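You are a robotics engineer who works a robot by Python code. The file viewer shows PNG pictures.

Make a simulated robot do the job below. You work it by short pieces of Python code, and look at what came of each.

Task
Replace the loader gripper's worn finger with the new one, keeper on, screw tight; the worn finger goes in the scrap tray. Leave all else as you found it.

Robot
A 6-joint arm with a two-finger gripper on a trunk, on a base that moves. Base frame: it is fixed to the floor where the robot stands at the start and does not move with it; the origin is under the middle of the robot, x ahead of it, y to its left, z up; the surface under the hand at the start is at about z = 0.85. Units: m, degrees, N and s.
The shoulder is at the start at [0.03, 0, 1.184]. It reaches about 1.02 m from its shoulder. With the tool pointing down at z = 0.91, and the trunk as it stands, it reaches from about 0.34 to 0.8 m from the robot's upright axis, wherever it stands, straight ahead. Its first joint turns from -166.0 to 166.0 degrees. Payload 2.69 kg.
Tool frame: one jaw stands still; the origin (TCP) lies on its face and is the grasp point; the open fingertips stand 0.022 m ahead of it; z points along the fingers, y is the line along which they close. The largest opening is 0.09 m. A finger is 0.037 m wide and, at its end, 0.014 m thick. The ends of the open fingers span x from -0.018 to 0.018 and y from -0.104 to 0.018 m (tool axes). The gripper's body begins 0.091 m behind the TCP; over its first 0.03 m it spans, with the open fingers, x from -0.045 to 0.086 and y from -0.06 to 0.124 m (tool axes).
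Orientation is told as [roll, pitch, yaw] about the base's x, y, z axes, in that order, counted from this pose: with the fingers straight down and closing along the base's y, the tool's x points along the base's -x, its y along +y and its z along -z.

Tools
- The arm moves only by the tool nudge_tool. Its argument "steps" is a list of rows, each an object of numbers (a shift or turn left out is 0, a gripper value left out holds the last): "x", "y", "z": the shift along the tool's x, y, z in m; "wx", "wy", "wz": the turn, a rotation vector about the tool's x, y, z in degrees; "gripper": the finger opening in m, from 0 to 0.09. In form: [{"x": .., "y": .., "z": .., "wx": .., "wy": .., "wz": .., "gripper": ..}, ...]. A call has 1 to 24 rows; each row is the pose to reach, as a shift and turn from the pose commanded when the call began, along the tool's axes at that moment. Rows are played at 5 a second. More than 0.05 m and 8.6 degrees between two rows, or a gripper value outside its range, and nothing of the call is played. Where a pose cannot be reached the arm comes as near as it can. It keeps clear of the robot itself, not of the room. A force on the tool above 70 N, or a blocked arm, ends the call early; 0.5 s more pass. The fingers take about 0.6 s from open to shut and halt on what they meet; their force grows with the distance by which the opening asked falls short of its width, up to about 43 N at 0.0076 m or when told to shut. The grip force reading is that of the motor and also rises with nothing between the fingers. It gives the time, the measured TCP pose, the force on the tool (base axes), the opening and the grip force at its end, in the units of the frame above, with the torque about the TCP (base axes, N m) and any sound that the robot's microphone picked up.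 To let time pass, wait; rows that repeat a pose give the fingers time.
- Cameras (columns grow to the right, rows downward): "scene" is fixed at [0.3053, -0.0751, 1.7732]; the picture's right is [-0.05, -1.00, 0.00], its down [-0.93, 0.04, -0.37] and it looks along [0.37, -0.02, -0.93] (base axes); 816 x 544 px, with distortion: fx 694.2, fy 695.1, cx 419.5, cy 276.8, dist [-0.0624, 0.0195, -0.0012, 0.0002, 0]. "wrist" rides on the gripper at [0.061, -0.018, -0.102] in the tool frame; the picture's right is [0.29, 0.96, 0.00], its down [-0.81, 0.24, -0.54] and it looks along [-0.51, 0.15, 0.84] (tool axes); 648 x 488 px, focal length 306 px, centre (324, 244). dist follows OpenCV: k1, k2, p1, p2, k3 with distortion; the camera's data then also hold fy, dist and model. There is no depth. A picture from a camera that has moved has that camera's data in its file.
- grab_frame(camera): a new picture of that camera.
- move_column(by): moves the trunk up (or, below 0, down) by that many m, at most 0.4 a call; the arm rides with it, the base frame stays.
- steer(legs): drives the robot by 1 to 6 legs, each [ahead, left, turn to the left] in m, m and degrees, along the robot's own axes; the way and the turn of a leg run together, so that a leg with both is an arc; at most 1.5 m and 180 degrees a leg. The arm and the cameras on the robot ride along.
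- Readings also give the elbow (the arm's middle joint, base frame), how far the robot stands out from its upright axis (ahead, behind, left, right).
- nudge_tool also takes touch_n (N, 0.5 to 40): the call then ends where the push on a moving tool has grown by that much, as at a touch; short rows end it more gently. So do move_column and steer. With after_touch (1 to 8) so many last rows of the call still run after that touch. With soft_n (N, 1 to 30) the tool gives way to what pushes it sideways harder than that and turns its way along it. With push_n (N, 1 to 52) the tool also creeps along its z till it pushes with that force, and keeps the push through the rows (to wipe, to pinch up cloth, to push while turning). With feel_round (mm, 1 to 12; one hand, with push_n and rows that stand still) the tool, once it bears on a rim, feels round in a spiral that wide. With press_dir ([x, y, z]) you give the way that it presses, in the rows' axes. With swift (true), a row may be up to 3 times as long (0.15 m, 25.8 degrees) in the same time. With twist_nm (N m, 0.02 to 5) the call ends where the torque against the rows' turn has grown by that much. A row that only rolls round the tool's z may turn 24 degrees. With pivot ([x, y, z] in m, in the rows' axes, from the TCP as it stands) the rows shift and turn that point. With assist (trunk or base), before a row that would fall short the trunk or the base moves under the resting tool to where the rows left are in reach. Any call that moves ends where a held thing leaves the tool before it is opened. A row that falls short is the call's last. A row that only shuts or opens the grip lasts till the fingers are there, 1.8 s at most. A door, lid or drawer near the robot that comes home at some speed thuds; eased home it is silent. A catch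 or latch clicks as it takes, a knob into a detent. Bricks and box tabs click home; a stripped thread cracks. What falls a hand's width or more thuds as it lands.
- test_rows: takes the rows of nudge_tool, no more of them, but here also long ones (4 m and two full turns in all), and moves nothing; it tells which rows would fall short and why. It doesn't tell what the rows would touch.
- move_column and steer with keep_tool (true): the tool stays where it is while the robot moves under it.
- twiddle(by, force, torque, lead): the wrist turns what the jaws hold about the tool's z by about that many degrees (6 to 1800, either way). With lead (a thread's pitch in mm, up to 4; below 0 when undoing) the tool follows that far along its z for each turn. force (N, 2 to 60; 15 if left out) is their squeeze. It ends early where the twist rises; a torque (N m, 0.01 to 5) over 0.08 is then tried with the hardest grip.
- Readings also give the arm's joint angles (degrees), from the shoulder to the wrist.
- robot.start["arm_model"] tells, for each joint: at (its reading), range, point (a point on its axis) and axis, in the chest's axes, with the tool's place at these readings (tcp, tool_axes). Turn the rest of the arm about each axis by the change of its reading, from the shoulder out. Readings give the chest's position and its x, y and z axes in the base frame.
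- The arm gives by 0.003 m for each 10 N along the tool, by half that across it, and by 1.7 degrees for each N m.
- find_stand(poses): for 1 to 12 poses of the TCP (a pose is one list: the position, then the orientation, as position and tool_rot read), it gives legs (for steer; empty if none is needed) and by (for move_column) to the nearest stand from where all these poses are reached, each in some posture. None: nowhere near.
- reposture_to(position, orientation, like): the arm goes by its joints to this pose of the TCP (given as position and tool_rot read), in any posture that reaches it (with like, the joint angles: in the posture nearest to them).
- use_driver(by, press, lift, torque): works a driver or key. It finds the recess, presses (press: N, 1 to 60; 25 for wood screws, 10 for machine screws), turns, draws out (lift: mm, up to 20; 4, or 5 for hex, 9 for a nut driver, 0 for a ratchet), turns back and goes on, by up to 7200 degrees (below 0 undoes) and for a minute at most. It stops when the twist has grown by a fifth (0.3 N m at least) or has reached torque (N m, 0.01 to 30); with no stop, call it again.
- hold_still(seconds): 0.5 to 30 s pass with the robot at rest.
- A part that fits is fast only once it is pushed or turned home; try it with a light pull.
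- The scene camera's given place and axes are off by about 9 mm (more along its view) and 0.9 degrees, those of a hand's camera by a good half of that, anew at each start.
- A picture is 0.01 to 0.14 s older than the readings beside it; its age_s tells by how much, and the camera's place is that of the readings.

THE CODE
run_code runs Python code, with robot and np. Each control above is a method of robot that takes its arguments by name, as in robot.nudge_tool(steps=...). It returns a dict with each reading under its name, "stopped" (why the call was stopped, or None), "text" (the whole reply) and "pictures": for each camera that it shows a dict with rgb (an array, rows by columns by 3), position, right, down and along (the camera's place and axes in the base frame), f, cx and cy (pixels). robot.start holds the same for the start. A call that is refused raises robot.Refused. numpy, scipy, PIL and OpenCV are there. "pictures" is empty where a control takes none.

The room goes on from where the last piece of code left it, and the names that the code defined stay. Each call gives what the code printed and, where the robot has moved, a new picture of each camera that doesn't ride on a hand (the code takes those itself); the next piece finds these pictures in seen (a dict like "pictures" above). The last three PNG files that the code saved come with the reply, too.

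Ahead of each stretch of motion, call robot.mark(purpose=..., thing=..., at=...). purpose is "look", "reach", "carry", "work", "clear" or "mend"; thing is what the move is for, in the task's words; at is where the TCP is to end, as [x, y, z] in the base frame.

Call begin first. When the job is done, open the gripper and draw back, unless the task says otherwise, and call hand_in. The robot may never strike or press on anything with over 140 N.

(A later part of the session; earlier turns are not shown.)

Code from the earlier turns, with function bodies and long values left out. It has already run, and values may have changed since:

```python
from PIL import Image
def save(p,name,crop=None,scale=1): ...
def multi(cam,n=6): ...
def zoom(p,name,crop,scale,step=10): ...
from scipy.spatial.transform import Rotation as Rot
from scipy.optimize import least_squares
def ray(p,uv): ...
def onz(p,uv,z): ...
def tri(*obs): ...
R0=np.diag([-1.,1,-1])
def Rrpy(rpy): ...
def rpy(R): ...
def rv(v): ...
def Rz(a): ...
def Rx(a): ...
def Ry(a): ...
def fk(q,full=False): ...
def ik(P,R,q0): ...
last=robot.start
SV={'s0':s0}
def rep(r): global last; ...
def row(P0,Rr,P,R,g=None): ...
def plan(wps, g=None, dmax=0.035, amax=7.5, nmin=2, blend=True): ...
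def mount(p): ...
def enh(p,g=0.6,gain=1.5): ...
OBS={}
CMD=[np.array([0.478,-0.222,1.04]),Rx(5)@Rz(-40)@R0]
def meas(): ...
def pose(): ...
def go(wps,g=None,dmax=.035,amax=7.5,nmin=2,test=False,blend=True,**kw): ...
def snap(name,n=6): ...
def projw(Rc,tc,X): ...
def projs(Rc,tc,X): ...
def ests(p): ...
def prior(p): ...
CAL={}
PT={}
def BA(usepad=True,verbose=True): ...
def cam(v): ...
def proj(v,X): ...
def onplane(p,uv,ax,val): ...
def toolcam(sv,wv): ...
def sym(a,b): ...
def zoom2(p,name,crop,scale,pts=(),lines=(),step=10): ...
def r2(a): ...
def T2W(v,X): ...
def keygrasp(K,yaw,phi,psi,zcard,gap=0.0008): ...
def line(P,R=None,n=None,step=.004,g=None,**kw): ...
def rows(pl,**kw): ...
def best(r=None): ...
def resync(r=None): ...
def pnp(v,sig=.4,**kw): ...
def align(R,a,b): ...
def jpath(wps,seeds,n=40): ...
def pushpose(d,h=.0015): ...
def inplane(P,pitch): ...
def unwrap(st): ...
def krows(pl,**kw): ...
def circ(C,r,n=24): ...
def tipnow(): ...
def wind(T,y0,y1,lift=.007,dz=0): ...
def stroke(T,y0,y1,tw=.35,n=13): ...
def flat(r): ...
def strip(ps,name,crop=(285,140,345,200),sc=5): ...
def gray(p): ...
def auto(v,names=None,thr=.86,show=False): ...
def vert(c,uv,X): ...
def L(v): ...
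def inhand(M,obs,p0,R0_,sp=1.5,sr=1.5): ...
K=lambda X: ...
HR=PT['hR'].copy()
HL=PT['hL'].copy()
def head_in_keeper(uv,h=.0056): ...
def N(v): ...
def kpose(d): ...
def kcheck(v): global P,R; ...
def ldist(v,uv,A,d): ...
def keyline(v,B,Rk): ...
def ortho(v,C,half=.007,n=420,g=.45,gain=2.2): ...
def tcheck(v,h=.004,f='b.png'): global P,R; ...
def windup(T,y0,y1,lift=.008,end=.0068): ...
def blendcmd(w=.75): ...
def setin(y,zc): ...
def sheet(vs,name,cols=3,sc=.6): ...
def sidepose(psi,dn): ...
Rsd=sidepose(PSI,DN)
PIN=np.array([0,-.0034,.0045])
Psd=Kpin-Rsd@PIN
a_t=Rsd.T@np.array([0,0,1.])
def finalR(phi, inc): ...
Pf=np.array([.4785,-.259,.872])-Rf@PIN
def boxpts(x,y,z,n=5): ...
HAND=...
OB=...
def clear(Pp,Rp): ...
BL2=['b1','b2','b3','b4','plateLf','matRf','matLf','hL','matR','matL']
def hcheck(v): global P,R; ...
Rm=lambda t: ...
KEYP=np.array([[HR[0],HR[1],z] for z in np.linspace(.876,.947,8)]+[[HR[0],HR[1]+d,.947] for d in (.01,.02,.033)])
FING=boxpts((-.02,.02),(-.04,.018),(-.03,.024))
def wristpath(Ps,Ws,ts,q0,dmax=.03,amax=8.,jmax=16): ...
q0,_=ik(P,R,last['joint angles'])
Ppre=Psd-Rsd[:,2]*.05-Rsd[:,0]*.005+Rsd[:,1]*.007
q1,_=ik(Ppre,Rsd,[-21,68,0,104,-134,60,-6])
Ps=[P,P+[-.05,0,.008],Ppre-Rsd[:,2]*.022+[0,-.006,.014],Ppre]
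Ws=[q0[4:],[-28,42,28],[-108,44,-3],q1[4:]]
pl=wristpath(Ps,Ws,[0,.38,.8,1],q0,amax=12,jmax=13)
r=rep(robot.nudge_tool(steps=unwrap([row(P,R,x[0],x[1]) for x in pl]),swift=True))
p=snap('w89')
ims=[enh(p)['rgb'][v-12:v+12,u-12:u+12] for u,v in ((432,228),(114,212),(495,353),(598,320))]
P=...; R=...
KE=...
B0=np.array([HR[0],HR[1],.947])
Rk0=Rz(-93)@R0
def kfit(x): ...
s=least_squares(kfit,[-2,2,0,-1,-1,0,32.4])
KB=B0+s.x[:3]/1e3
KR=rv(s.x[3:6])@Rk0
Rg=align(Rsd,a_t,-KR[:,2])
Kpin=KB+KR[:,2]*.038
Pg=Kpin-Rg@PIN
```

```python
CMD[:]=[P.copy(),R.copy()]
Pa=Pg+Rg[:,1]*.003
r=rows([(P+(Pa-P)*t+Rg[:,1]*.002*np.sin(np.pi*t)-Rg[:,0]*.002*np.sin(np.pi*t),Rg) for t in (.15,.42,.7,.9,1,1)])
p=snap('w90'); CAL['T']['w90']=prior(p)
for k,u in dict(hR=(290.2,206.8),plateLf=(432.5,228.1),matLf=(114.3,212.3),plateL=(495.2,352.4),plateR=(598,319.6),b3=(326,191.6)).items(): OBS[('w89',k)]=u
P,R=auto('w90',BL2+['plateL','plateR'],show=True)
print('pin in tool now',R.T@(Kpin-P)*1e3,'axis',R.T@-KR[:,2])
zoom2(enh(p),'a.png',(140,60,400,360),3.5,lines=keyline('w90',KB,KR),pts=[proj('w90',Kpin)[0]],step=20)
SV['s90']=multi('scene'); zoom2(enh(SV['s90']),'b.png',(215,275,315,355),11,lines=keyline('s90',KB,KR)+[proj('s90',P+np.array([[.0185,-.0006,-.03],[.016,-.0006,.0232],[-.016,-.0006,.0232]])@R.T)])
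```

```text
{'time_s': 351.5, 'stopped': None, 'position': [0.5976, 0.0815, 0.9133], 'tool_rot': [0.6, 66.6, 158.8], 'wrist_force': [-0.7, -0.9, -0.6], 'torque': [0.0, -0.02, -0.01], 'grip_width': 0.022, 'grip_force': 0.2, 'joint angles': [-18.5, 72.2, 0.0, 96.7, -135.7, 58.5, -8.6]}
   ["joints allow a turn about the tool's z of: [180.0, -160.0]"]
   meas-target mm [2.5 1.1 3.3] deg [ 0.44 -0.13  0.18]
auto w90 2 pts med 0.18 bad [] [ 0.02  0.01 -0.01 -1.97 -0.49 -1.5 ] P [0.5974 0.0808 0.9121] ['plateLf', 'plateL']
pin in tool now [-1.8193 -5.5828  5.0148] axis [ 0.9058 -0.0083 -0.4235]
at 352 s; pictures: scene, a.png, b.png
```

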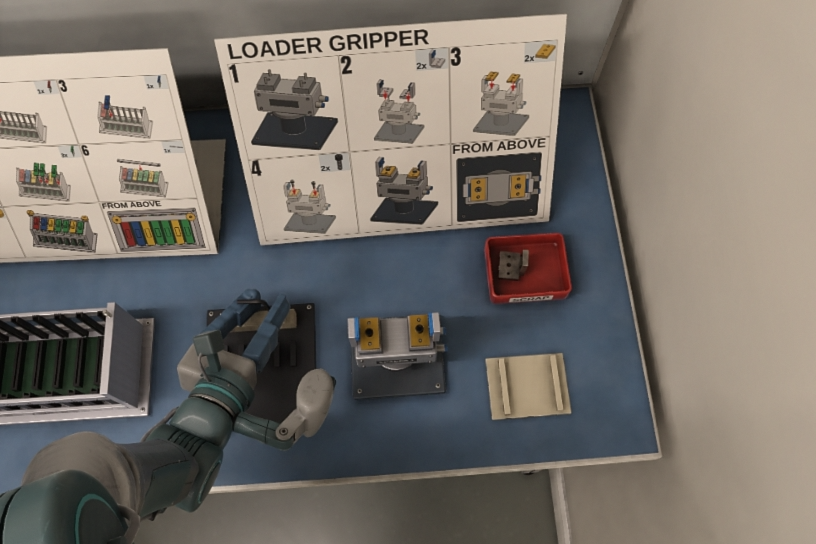

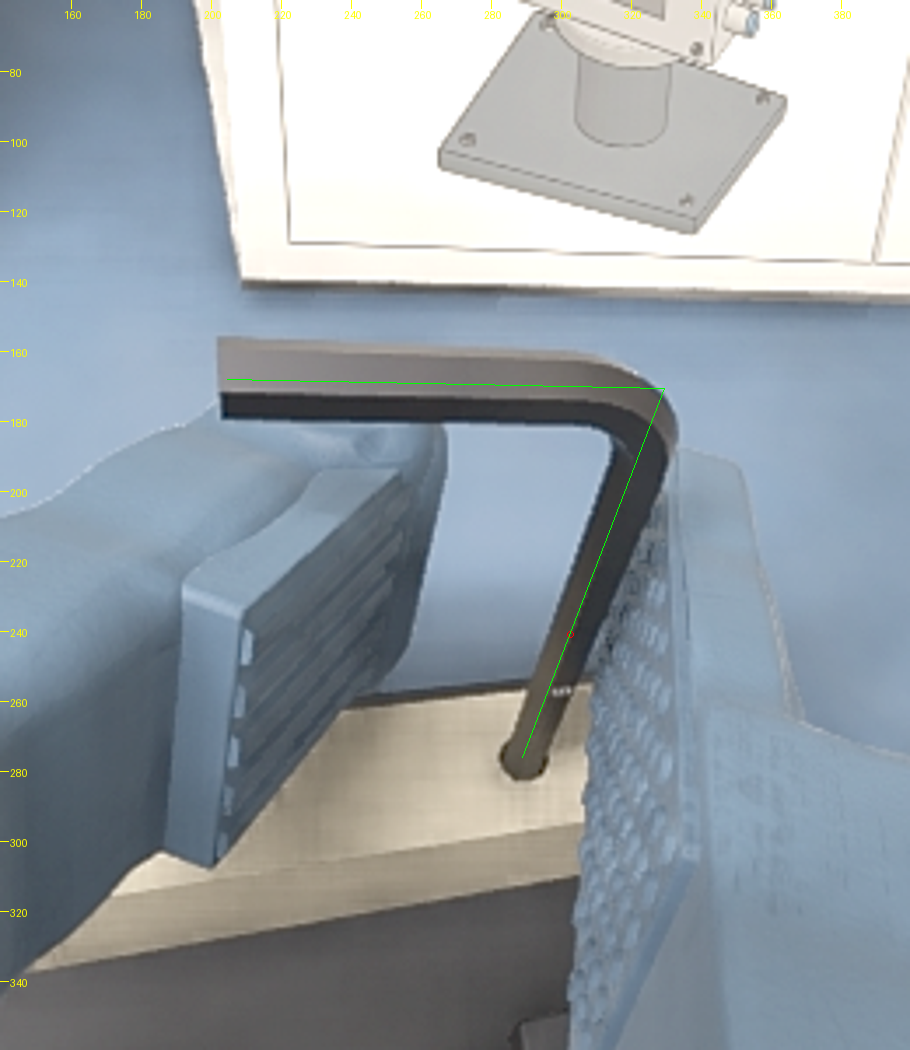

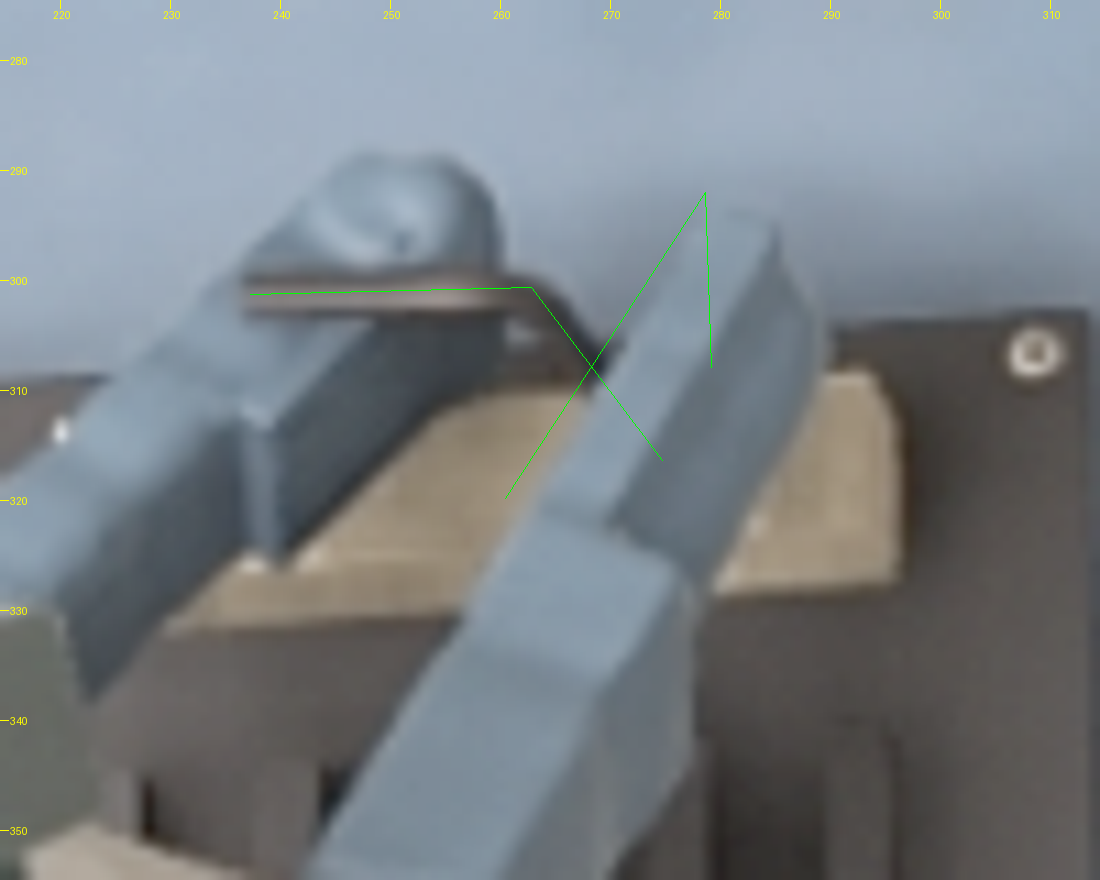

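```python
CMD[:]=[P.copy(),R.copy()]
Pq=P-R[:,1]*.0019-R[:,0]*.0003
r=rows([(P-R[:,1]*.001,R,.016),(Pq,R,.013),(Pq,R,0.),(Pq,R,0.)])
p1=snap('w91'); P,R=auto('w91',BL2+['plateL','plateR'],show=True)
print('pin in tool now',R.T@(Kpin-P)*1e3,'axis',R.T@-KR[:,2])
KBt=R.T@(KB-P); KRt=R.T@KR
if .003<r['grip_width']<.007:
    robot.mark(purpose='carry',thing='hex key',at=Pf.tolist())
    Pc,Rc=pose()
    r=rows([(Pc-KR[:,2]*z,Rc) for z in (.003,.008,.013)])
p2=snap('w92')
ims=[enh(q)['rgb'][130:330,190:370] for q in (p1,p2)]
Image.fromarray(np.hstack(ims)).resize((1440,800),Image.BICUBIC).save('a.png')
```

```text
{'time_s': 352.8, 'stopped': None, 'position': [0.5993, 0.0822, 0.9116], 'tool_rot': [0.5, 66.5, 158.6], 'wrist_force': [2.0, 1.7, 1.0], 'torque': [0.12, -0.05, 0.04], 'grip_width': 0.0051, 'grip_force': 41.3, 'joint angles': [-18.6, 72.3, 0.0, 96.5, -135.7, 58.4, -8.5]}
   ['mean force: [1.88, 2.45, 0.77]', "joints allow a turn about the tool's z of: [180.0, -160.0]"]
   meas-target mm [ 2.  -0.3  0.3] deg [0.03 0.   0.02]
auto w91 2 pts med 0.04 bad [] [ 0.02  0.01 -0.03 -1.7   0.55 -0.68] P [0.5983 0.0829 0.9114] ['plateLf', 'plateL']
pin in tool now [-1.215  -3.3185  4.6676] axis [ 0.9056 -0.009  -0.4241]
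{'time_s': 353.9, 'stopped': None, 'position': [0.5986, 0.0824, 0.9244], 'tool_rot': [0.6, 66.4, 158.6], 'wrist_force': [0.9, 3.0, -0.5], 'torque': [0.17, -0.05, 0.03], 'grip_width': 0.0051, 'grip_force': 40.9, 'joint angles': [-18.6, 70.5, 0.0, 97.9, -135.5, 58.0, -8.9]}
   ["joints allow a turn about the tool's z of: [180.0, -160.0]"]
   meas-target mm [1.7 0.5 0.4] deg [ 0.03  0.14 -0.08]
at 354 s; pictures: scene, a.png
```

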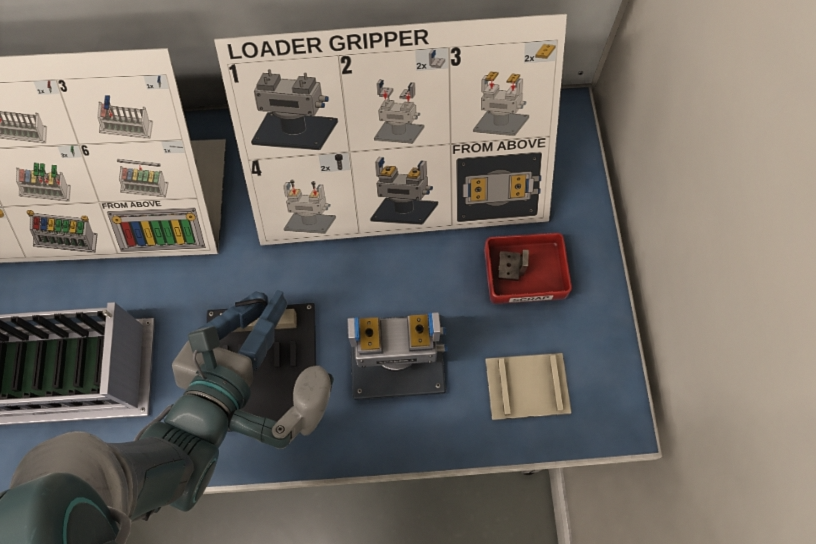

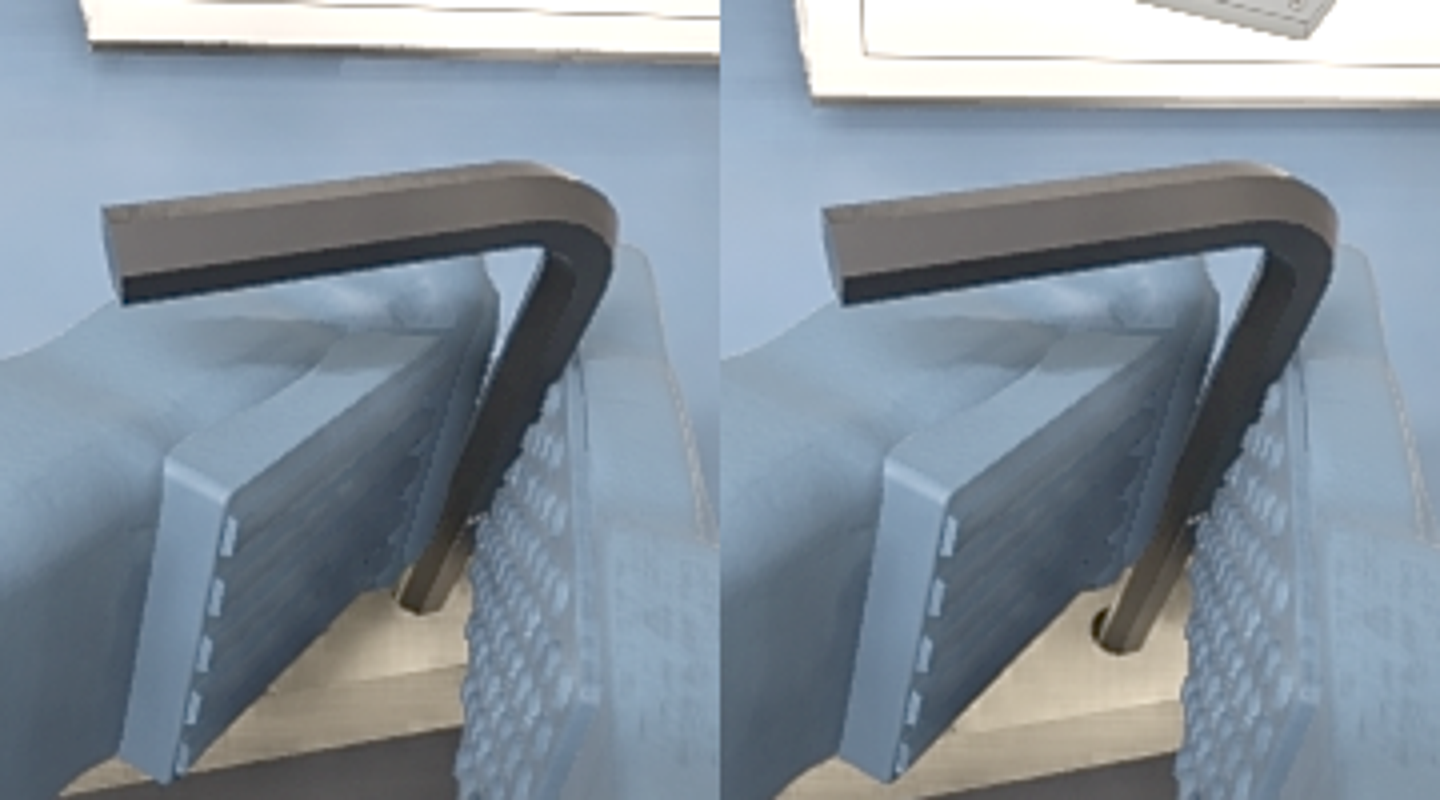

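```python
Ob=dict(S=[(218,181.2),(310,170.6),(222,205.7),(315,191.4)],Lg=[(324,194.5),(340.5,203),(287.7,286),(297.5,287)],E=(218.3,193.5))
def kfit(x):
    B=KBt+x[:3]/1e3; Rk=KRt@rv(x[3:6]); v='tool'
    res=[(ldist(v,u,B,Rk[:,0])-.0026)*5e3 for u in Ob['S']]+[(ldist(v,u,B,Rk[:,2])-.00265)*5e3 for u in Ob['Lg']]
    res+=list((proj(v,B+Rk[:,0]*.0333)[0]-Ob['E'])/1)
    pin=B+Rk[:,2]*.038
    return np.r_[res,(pin[1]*1e3+3.2)/.3,(pin[0]*1e3+1.2)/1,(pin[2]*1e3-4.3)/1,x[3]/1,x[4]/1]
s=least_squares(kfit,[0,0,0,0,0,-15]); print(s.x.round(2),s.fun.round(1))
KBt2=KBt+s.x[:3]/1e3; KRt2=KRt@rv(s.x[3:6]); a_t=-KRt2[:,2]; print('bend',KBt2,'a',a_t,'s',KRt2[:,0])
zoom2(enh(p2),'a.png',(190,130,370,330),5,lines=keyline('tool',KBt2,KRt2))
# finger tips from two cameras
SV['s92']=multi('scene'); P,R=auto('w92',BL2+['plateL','plateR'],show=True)
sc=toolcam('s92','w92'); sc0=toolcam('s90','w90')
zoom2(enh(SV['s92']),'b.png',(225,270,305,340),13)
print('fixed tip corner',tri((sc0,(277.8,293.3)),(cam('tool'),(329.5,188.7))))
print('fixed tip outer',tri((sc0,(285,295)),(cam('tool'),(335,187.3))))
for u in [(247,288.7),(254,289),(259.5,294),(260,302)]: print('moving jaw @22mm',onplane(sc0,u,0,.011))
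for k in ['r1a','r1b','r1c','r1d','r2c','c1','c2','c3','c4']: print(k,PT[k])
```

```text
[ -0.68   1.46  -1.32  -0.     0.52 -10.48] [ 1.1  0.4  1.   1.1  0.4  1.  -2.5 -1.5 -0.7  0.4  3.4 -0.8 -1.1 -0.   0.5]
bend [ 0.0325 -0.0022 -0.0128] a [ 0.9072 -0.0007 -0.4206] s [-0.213  -0.8631 -0.4579]
auto w92 2 pts med 0.20 bad [] [ 0.01  0.02  0.   -1.31 -0.47 -0.82] P [0.5981 0.0829 0.9244] ['plateLf', 'plateL']
fixed tip corner (array([ 0.0156, -0.0002,  0.0205]), [0.0005, 0.0005])
fixed tip outer (array([0.0124, 0.0052, 0.0265]), [0.0026, 0.0026])
moving jaw @22mm [ 0.011  -0.0425  0.016 ]
moving jaw @22mm [ 0.011  -0.034   0.0192]
moving jaw @22mm [ 0.011  -0.0237  0.0141]
moving jaw @22mm [ 0.011  -0.0171  0.002 ]
r1a [ 0.4581 -0.2143  0.8602]
r1b [ 0.4582 -0.2217  0.8602]
r1c [ 0.5321 -0.2131  0.8603]
r1d [ 0.5323 -0.2207  0.8604]
r2c [ 0.5332 -0.2828  0.8603]
c1 [ 0.4551 -0.3038  0.8512]
c2 [ 0.4536 -0.1985  0.8514]
c3 [ 0.5362 -0.197   0.8511]
c4 [ 0.5379 -0.3028  0.8511]
at 354 s; pictures: a.png, b.png
```

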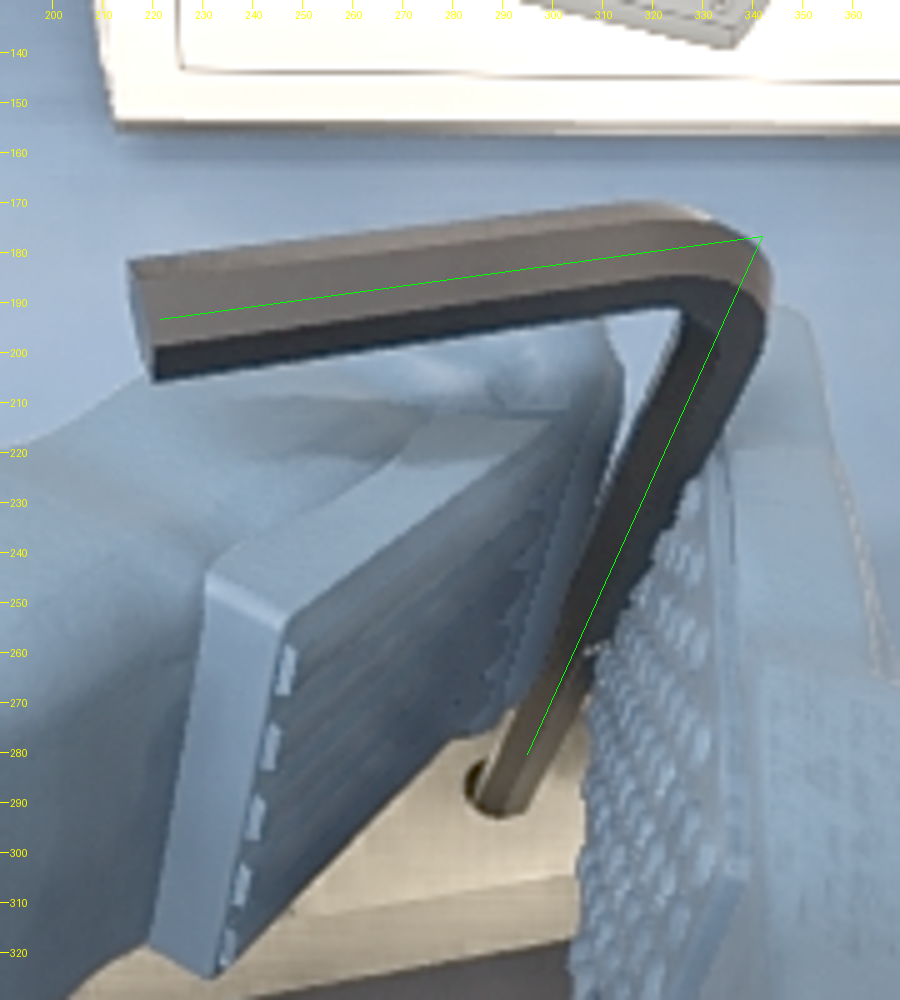

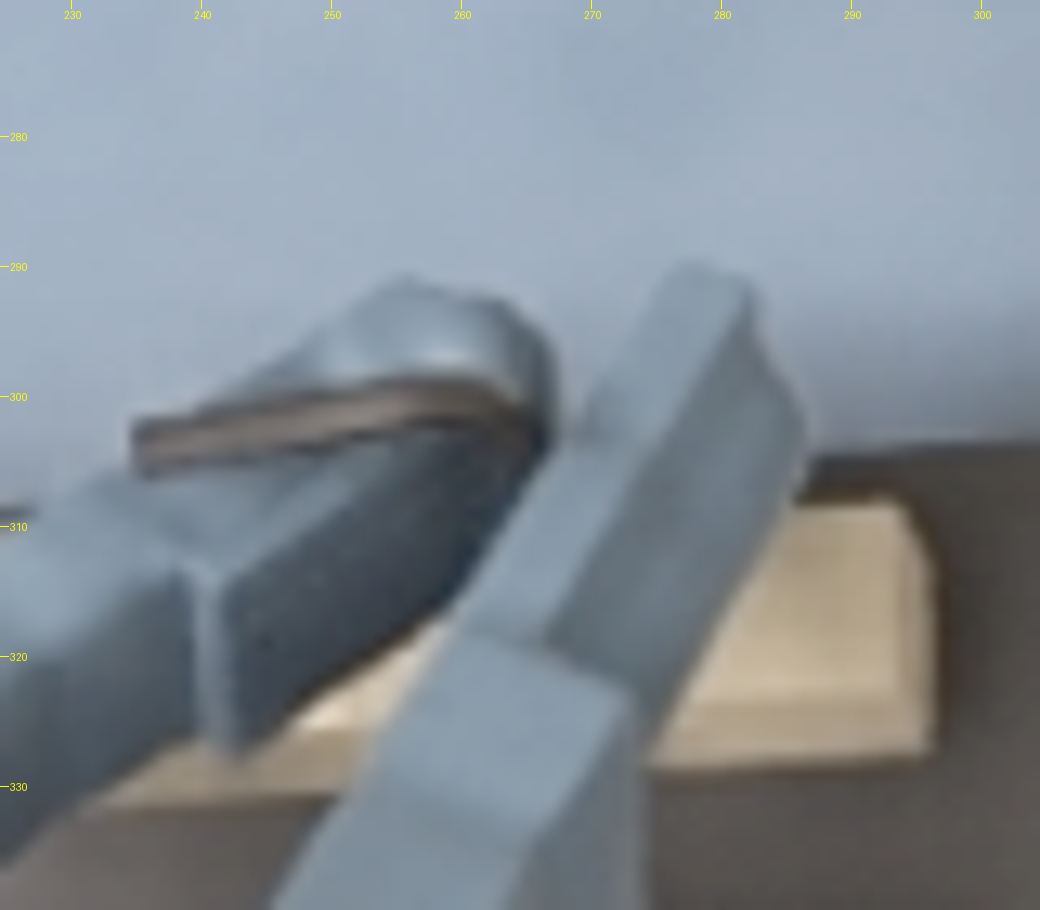

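```python
MJ5=np.array([onplane(sc,u,0,.011) for u in [(249,296),(255.5,291),(262.5,293),(266.5,297)]]); print(MJ5)
MJ22=np.array([onplane(sc0,u,0,.011) for u in [(241,294.5),(247,288.7),(254,289),(259.5,294)]])
MJ11=MJ5+(MJ22-MJ5)*6/17
FJ=np.array([[sx*.016,yy,.0232] for sx in(-1,1) for yy in(-.0006,.007)])
PIN=KBt2-a_t*.038; PIN[1]=-.003; TIPt=PIN-a_t*.0545; print('PIN',PIN)
for phi in (0,10,15,20,25):
  for inc in (0,6,9,12):
    Rf=finalR(phi,inc); d=lambda X:-((X-PIN)@Rf.T)[:,2].min()
    zp=.8512+.0015+max(d(FJ),d(MJ11+[0,0,.002]))
    print(phi,inc,'fixed %.1f mov5 %.1f mov11 %.1f'%(d(FJ)*1e3,d(MJ5+[0,0,.002])*1e3,d(MJ11+[0,0,.002])*1e3),'pin over rest %.1f'%((zp-.8632)*1e3),'at rail1 %.1f'%((zp-.8632-.044*np.tan(np.radians(inc)))*1e3),'short arm',(Rf@KRt2[:,0]).round(2))
```

```text
[[ 0.011  -0.0273  0.002 ]
 [ 0.011  -0.0237  0.013 ]
 [ 0.011  -0.014   0.0134]
 [ 0.011  -0.0064  0.0093]]
PIN [-0.002  -0.003   0.0032]
0 0 fixed 25.7 mov5 16.5 mov11 18.4 pin over rest 15.2 at rail1 15.2 short arm [0.86 0.   0.5 ]
0 6 fixed 24.7 mov5 15.7 mov11 17.7 pin over rest 14.2 at rail1 9.6 short arm [0.86 0.05 0.5 ]
0 9 fixed 24.1 mov5 15.3 mov11 17.2 pin over rest 13.6 at rail1 6.7 short arm [0.86 0.08 0.5 ]
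0 12 fixed 23.5 mov5 14.8 mov11 16.8 pin over rest 13.0 at rail1 3.6 short arm [0.86 0.11 0.49]
10 0 fixed 24.9 mov5 19.4 mov11 21.6 pin over rest 14.4 at rail1 14.4 short arm [0.94 0.   0.35]
10 6 fixed 23.9 mov5 18.6 mov11 20.8 pin over rest 13.4 at rail1 8.8 short arm [0.94 0.04 0.35]
10 9 fixed 23.3 mov5 18.1 mov11 20.3 pin over rest 12.8 at rail1 5.9 short arm [0.94 0.05 0.34]
10 12 fixed 22.7 mov5 17.6 mov11 19.8 pin over rest 12.2 at rail1 2.8 short arm [0.94 0.07 0.34]
15 0 fixed 24.2 mov5 20.9 mov11 23.6 pin over rest 13.7 at rail1 13.7 short arm [0.96 0.   0.26]
15 6 fixed 23.2 mov5 20.1 mov11 22.8 pin over rest 12.7 at rail1 8.1 short arm [0.96 0.03 0.26]
15 9 fixed 22.7 mov5 19.6 mov11 22.3 pin over rest 12.2 at rail1 5.2 short arm [0.96 0.04 0.26]
15 12 fixed 22.0 mov5 19.0 mov11 21.7 pin over rest 11.5 at rail1 2.2 short arm [0.96 0.06 0.26]
20 0 fixed 23.3 mov5 22.2 mov11 25.4 pin over rest 14.9 at rail1 14.9 short arm [0.98 0.   0.18]
20 6 fixed 22.4 mov5 21.4 mov11 24.6 pin over rest 14.1 at rail1 9.5 short arm [0.98 0.02 0.18]
20 9 fixed 21.8 mov5 20.9 mov11 24.1 pin over rest 13.6 at rail1 6.6 short arm [0.98 0.03 0.18]
20 12 fixed 21.2 mov5 20.3 mov11 23.5 pin over rest 13.0 at rail1 3.7 short arm [0.98 0.04 0.18]
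25 0 fixed 22.3 mov5 23.3 mov11 27.0 pin over rest 16.5 at rail1 16.5 short arm [1.   0.   0.09]
25 6 fixed 21.3 mov5 22.5 mov11 26.2 pin over rest 15.7 at rail1 11.1 short arm [1.   0.01 0.09]
25 9 fixed 20.8 mov5 22.0 mov11 25.7 pin over rest 15.2 at rail1 8.2 short arm [1.   0.02 0.09]
25 12 fixed 20.1 mov5 21.4 mov11 25.1 pin over rest 14.6 at rail1 5.3 short arm [1.   0.02 0.09]
at 354 s; pictures: none, as the robot has not moved
```

```python
Rf=finalR(15,13); pinw=np.array([.479,-.2603,.8632+.0112]); Pf=pinw-Rf@PIN; print(Pf,Rf[:,2])
Pc,Rc=pose(); up=-KR[:,2]
lift=[(Pc+up*z+np.array([.0002,.0007,0]),Rc) for z in (.004,.010,.018,.028)]
Pl=lift[-1][0]
q0,_=ik(Pl,Rc,last['joint angles']); Ph=Pf+[0,0,.014]; q1,_=ik(Ph,Rf,[27,80,0,52,7,71,-116]); print(q0,q1)
Ps=[Pl,[.545,.055,1.02],[.47,-.13,1.03],Ph+[0,.012,.06],Ph]
qq,_=ik(np.array(Ps[3]),Rf,q1)
Ws=[q0[4:],[-115,38,-22],[-35,42,-85],qq[4:]+[-3,-4,3],q1[4:]]
pl=wristpath(Ps,Ws,[0,.25,.6,.86,1],q0,dmax=.03,amax=7.5,jmax=11)
KP=np.array([PIN+a_t*d for d in np.linspace(-.0545,.038,6)]+[KBt2+KRt2[:,0]*.033])
def clear2(Pp,Rp):
    X=Pp+np.vstack([KP,FING])@Rp.T
    return {k:round(float(np.linalg.norm(np.maximum(0,np.maximum(np.array(a)-X,X-np.array(b))),axis=1).min()),3) for k,(a,b) in OB.items()}
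for x in pl:
    cl=clear(x[0],x[1]); cl.pop('sign'); cl.pop('table'); c2=clear2(x[0],x[1]); c2.pop('table')
    print(x[0].round(3),x[2].round(),min(cl.items(),key=lambda t:t[1]),min(c2.items(),key=lambda t:t[1]))
print(len(pl),robot.test_rows(steps=[row(Pc,Rc,x[0],x[1]) for x in pl[-24:]])['text'])
```

```text
[ 0.4766 -0.2627  0.8778] [-0.2348  0.2127 -0.9485]
[ -19.0329   67.145     0.       99.9391 -134.2713   57.1953  -10.3024] [  26.6957   74.4527    0.       60.2634    5.4599   63.1888 -115.0185]
[0.59  0.083 0.964] [ -19.   64.    0.  102. -133.   53.  -11.] ('rack', 0.062) ('block', 0.029)
[0.575 0.079 0.987] [ -18.   57.    0.  106. -128.   45.  -13.] ('loader', 0.079) ('block', 0.057)
[0.558 0.068 1.008] [ -18.   52.    0.  109. -121.   39.  -18.] ('loader', 0.077) ('loader', 0.058)
[0.541 0.05  1.023] [ -17.   49.    0.  111. -113.   38.  -23.] ('loader', 0.072) ('loader', 0.044)
[0.526 0.027 1.033] [ -16.   47.    0.  111. -102.   38.  -31.] ('loader', 0.07) ('loader', 0.028)
[0.513 0.005 1.038] [-15.  46.   0. 110. -92.  39. -40.] ('loader', 0.072) ('loader', 0.018)
[ 0.503 -0.017  1.041] [-13.  46.   0. 109. -81.  39. -48.] ('loader', 0.068) ('loader', 0.013)
[ 0.493 -0.04   1.042] [-10.  45.   0. 107. -70.  39. -57.] ('loader', 0.06) ('loader', 0.007)
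[ 0.485 -0.063  1.041] [ -7.  45.   0. 105. -60.  40. -66.] ('loader', 0.048) ('loader', 0.005)
[ 0.478 -0.086  1.039] [ -3.  45.   0. 103. -50.  41. -73.] ('loader', 0.04) ('loader', 0.009)
[ 0.473 -0.111  1.035] [  1.  46.   0. 100. -41.  41. -80.] ('loader', 0.039) ('loader', 0.009)
[ 0.469 -0.137  1.028] [  5.  47.   0.  97. -33.  42. -86.] ('loader', 0.035) ('loader', 0.007)
[ 0.468 -0.162  1.019] [  9.  49.   0.  94. -25.  44. -92.] ('loader', 0.029) ('loader', 0.01)
[ 0.469 -0.184  1.009] [ 13.  52.   0.  89. -18.  48. -97.] ('loader', 0.021) ('loader', 0.011)
[ 0.47  -0.205  0.998] [  17.   55.    0.   84.  -11.   52. -101.] ('loader', 0.02) ('loader', 0.028)
[ 0.473 -0.225  0.983] [  20.   59.    0.   78.   -4.   56. -106.] ('loader', 0.044) ('loader', 0.047)
[ 0.476 -0.245  0.962] [  24.   64.    0.   71.    1.   60. -110.] ('wall', 0.065) ('loader', 0.052)
[ 0.477 -0.257  0.935] [  26.   68.    0.   66.    4.   62. -113.] ('wall', 0.045) ('loader', 0.059)
[ 0.477 -0.262  0.906] [  27.   72.    0.   62.    5.   63. -115.] ('wall', 0.037) ('loader', 0.062)
[ 0.477 -0.263  0.892] [  27.   74.    0.   60.    5.   63. -115.] ('wall', 0.035) ('loader', 0.063)
20 every row is in reach
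at 354 s; pictures: scene
```

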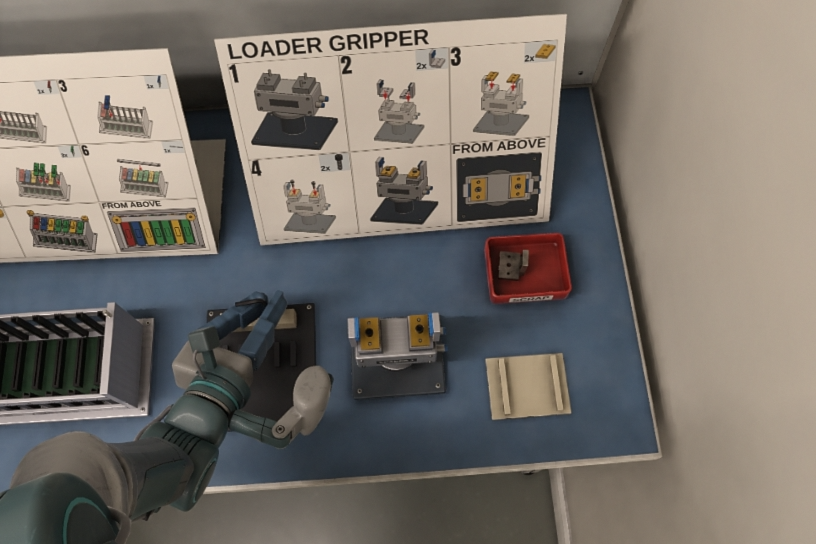

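```python
Ps=[Pl,[.535,.055,1.025],[.447,-.135,1.045],Ph+[-.003,.008,.06],Ph]
pl=wristpath(Ps,Ws,[0,.25,.6,.87,1],q0,dmax=.033,amax=7.6,jmax=11.5)
print(len(pl),min(clear(x[0],x[1])['loader'] for x in pl),min(clear2(x[0],x[1])['loader'] for x in pl),min(clear(x[0],x[1])['wall'] for x in pl))
al=lift+[(x[0],x[1]) for x in pl]
assert len(al)<=24 and min(clear2(x[0],x[1])['loader'] for x in pl)>.018
r=rows(al)
RESTP=['c1','c2','c3','c4','r1a','r1b','r1c','r1d','r2c','plateR','plateRf','plateL']
p=snap('w93'); P,R=auto('w93',RESTP,show=True)
print('pin-target',(P+R@PIN-pinw)*1e3,np.degrees(Rot.from_matrix(R@Rf.T).as_rotvec()))
zoom2(enh(p),'a.png',(0,0,648,488),2,lines=keyline('tool',KBt2,KRt2),pts=[proj('w93',PT[k])[0] for k in RESTP[:9]],step=50)
```

```text
20 0.029 0.024 0.035
{'time_s': 359.8, 'stopped': None, 'position': [0.4753, -0.2628, 0.8932], 'tool_rot': [14.8, -10.7, 83.8], 'wrist_force': [0.7, 0.8, -0.8], 'torque': [-0.02, -0.02, -0.01], 'grip_width': 0.0053, 'grip_force': 41.4, 'joint angles': [26.6, 73.2, 0.0, 62.2, 5.2, 62.0, -115.0]}
   ["joints allow a turn about the tool's z of: [280.0, -50.0]"]
   meas-target mm [-0.9  0.4  1.1] deg [-0.35 -0.06  0.21]
auto w93 2 pts med 0.06 bad [] [-0.02  0.01 -0.02 -0.21 -0.99  1.05] P [ 0.4755 -0.2633  0.894 ] ['c1', 'c4']
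pin-target [-1.0997 -0.6164 16.1399] [-0.3618 -0.0514  0.1869]
at 360 s; pictures: scene, a.png
```

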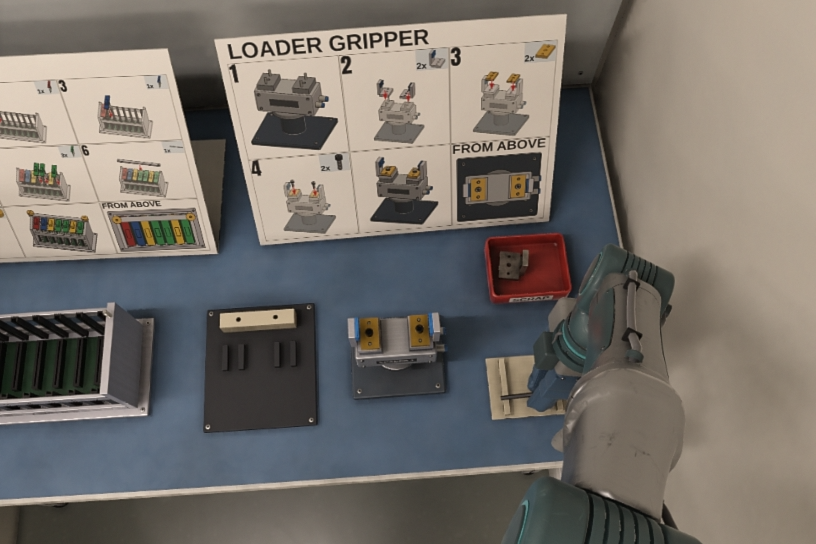

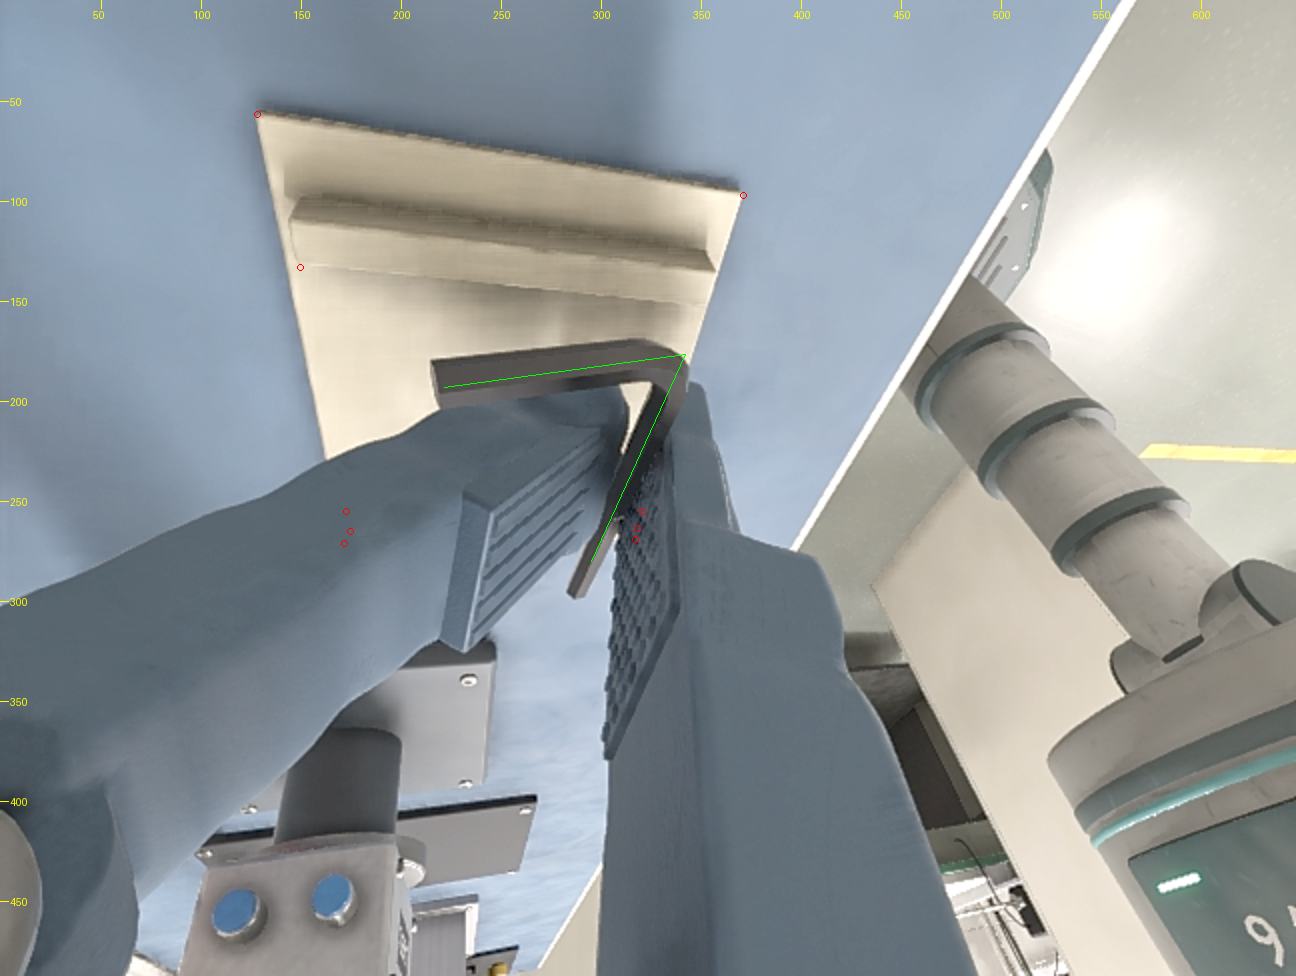

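```python
CMD[:]=[.75*P+.25*CMD[0],Rot.from_matrix(np.array([R,CMD[1]])).mean().as_matrix()]
r=rows([(Pf+[0,0,z/1e3],Rf) for z in (12,7.5,4,2,.7,-.3)],touch_n=3)
p=snap('w94'); P,R=auto('w94',RESTP,show=True)
print('pin-target',(P+R@PIN-pinw)*1e3,'finger low',(P+FJ@R.T)[:,2].min(),'bend',P+R@KBt2)
SV['s94']=multi('scene'); zoom2(enh(SV['s94']),'b.png',(475,345,585,430),9,lines=[proj('s94',[P+R@TIPt,P+R@KBt2,P+R@(KBt2+KRt2[:,0]*.033)])])
zoom2(enh(SV['s0']),'c.png',(475,345,585,430),9,lines=[proj('s94',[P+R@TIPt,P+R@KBt2,P+R@(KBt2+KRt2[:,0]*.033)])])
```

```text
{'time_s': 361.8, 'stopped': "stopped in row 6: the force on the tool changed by as much as was asked; the commanded pose now lies on the row's line, as far along as the tool got", 'position': [0.4775, -0.2617, 0.8786], 'tool_rot': [15.0, -11.1, 83.9], 'wrist_force': [0.7, 0.3, 0.2], 'torque': [0.02, -0.01, -0.04], 'grip_width': 0.0053, 'grip_force': 41.9, 'joint angles': [26.6, 75.3, 0.0, 60.1, 5.4, 62.2, -115.2]}
   ["joints allow a turn about the tool's z of: [280.0, -50.0]", "stopped in row 6: the force on the tool changed by as much as was asked; the commanded pose now lies on the row's line, as far along as the tool got"]
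   meas-target mm [1.2 0.8 1.7] deg [0.01 0.12 0.29]
auto w94 2 pts med 0.15 bad [] [-0.01 -0.03  0.08 -0.19 -1.13  0.12] P [ 0.4777 -0.2631  0.8793] ['c1', 'c4']
pin-target [ 1.0246 -0.3224  1.4917] finger low 0.8541078797559658 bend [ 0.4795 -0.2976  0.8846]
at 362 s; pictures: scene, b.png, c.png
```

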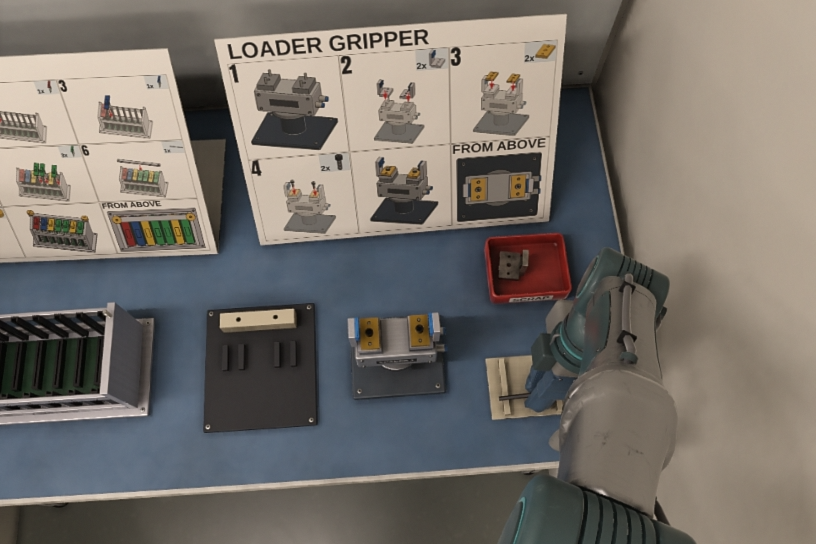

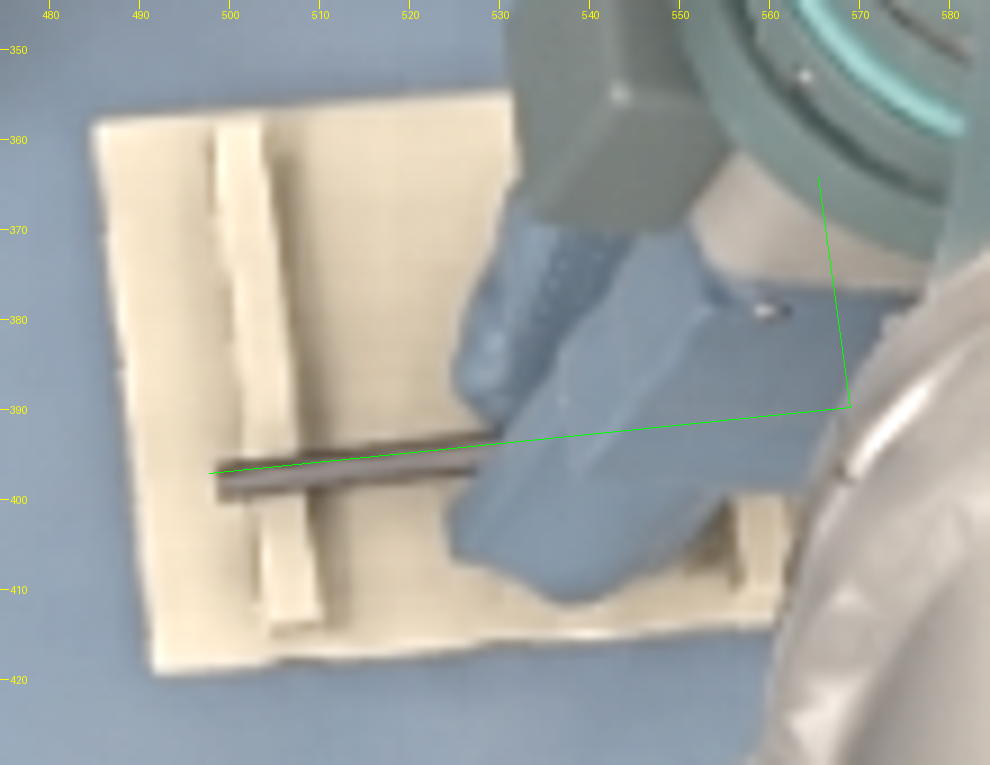

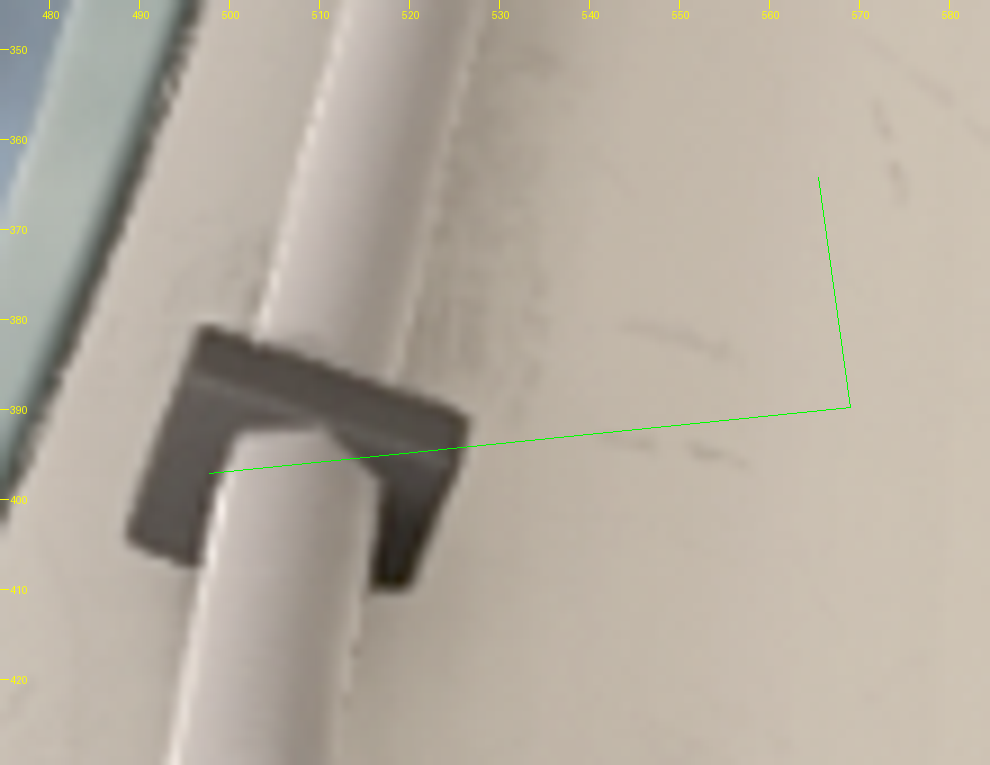

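```python
CMD[:]=[P.copy(),R.copy()]
robot.mark(purpose='clear',thing='hex key',at=[.43,-.19,1.08])
r=rows([(P,R,.0087),(P,R,.012),(P,R,.012)])
p=snap('w95'); P,R=auto('w95',RESTP,show=True)
save(enh(p),'a.png',scale=2)
SV['s95']=multi('scene'); zoom2(enh(SV['s95']),'b.png',(475,345,585,430),9)
```

```text
{'time_s': 362.5, 'stopped': None, 'position': [0.4773, -0.2617, 0.8785], 'tool_rot': [14.9, -11.1, 83.3], 'wrist_force': [-0.3, 0.7, -0.1], 'torque': [0.03, 0.01, 0.01], 'grip_width': 0.0119, 'grip_force': 0.0, 'joint angles': [26.7, 75.4, 0.0, 60.1, 5.6, 62.2, -114.8]}
   ['mean force: [0.1, -0.07, 0.09]', "joints allow a turn about the tool's z of: [280.0, -50.0]"]
   meas-target mm [ 0.3  1.3 -0.5] deg [ 0.01 -0.02 -0.67]
auto w95 2 pts med 0.16 bad [] [-0.01 -0.02  0.08 -0.65 -1.17  0.23] P [ 0.4773 -0.2629  0.8791] ['c1', 'c4']
at 363 s; pictures: scene, a.png, b.png
```

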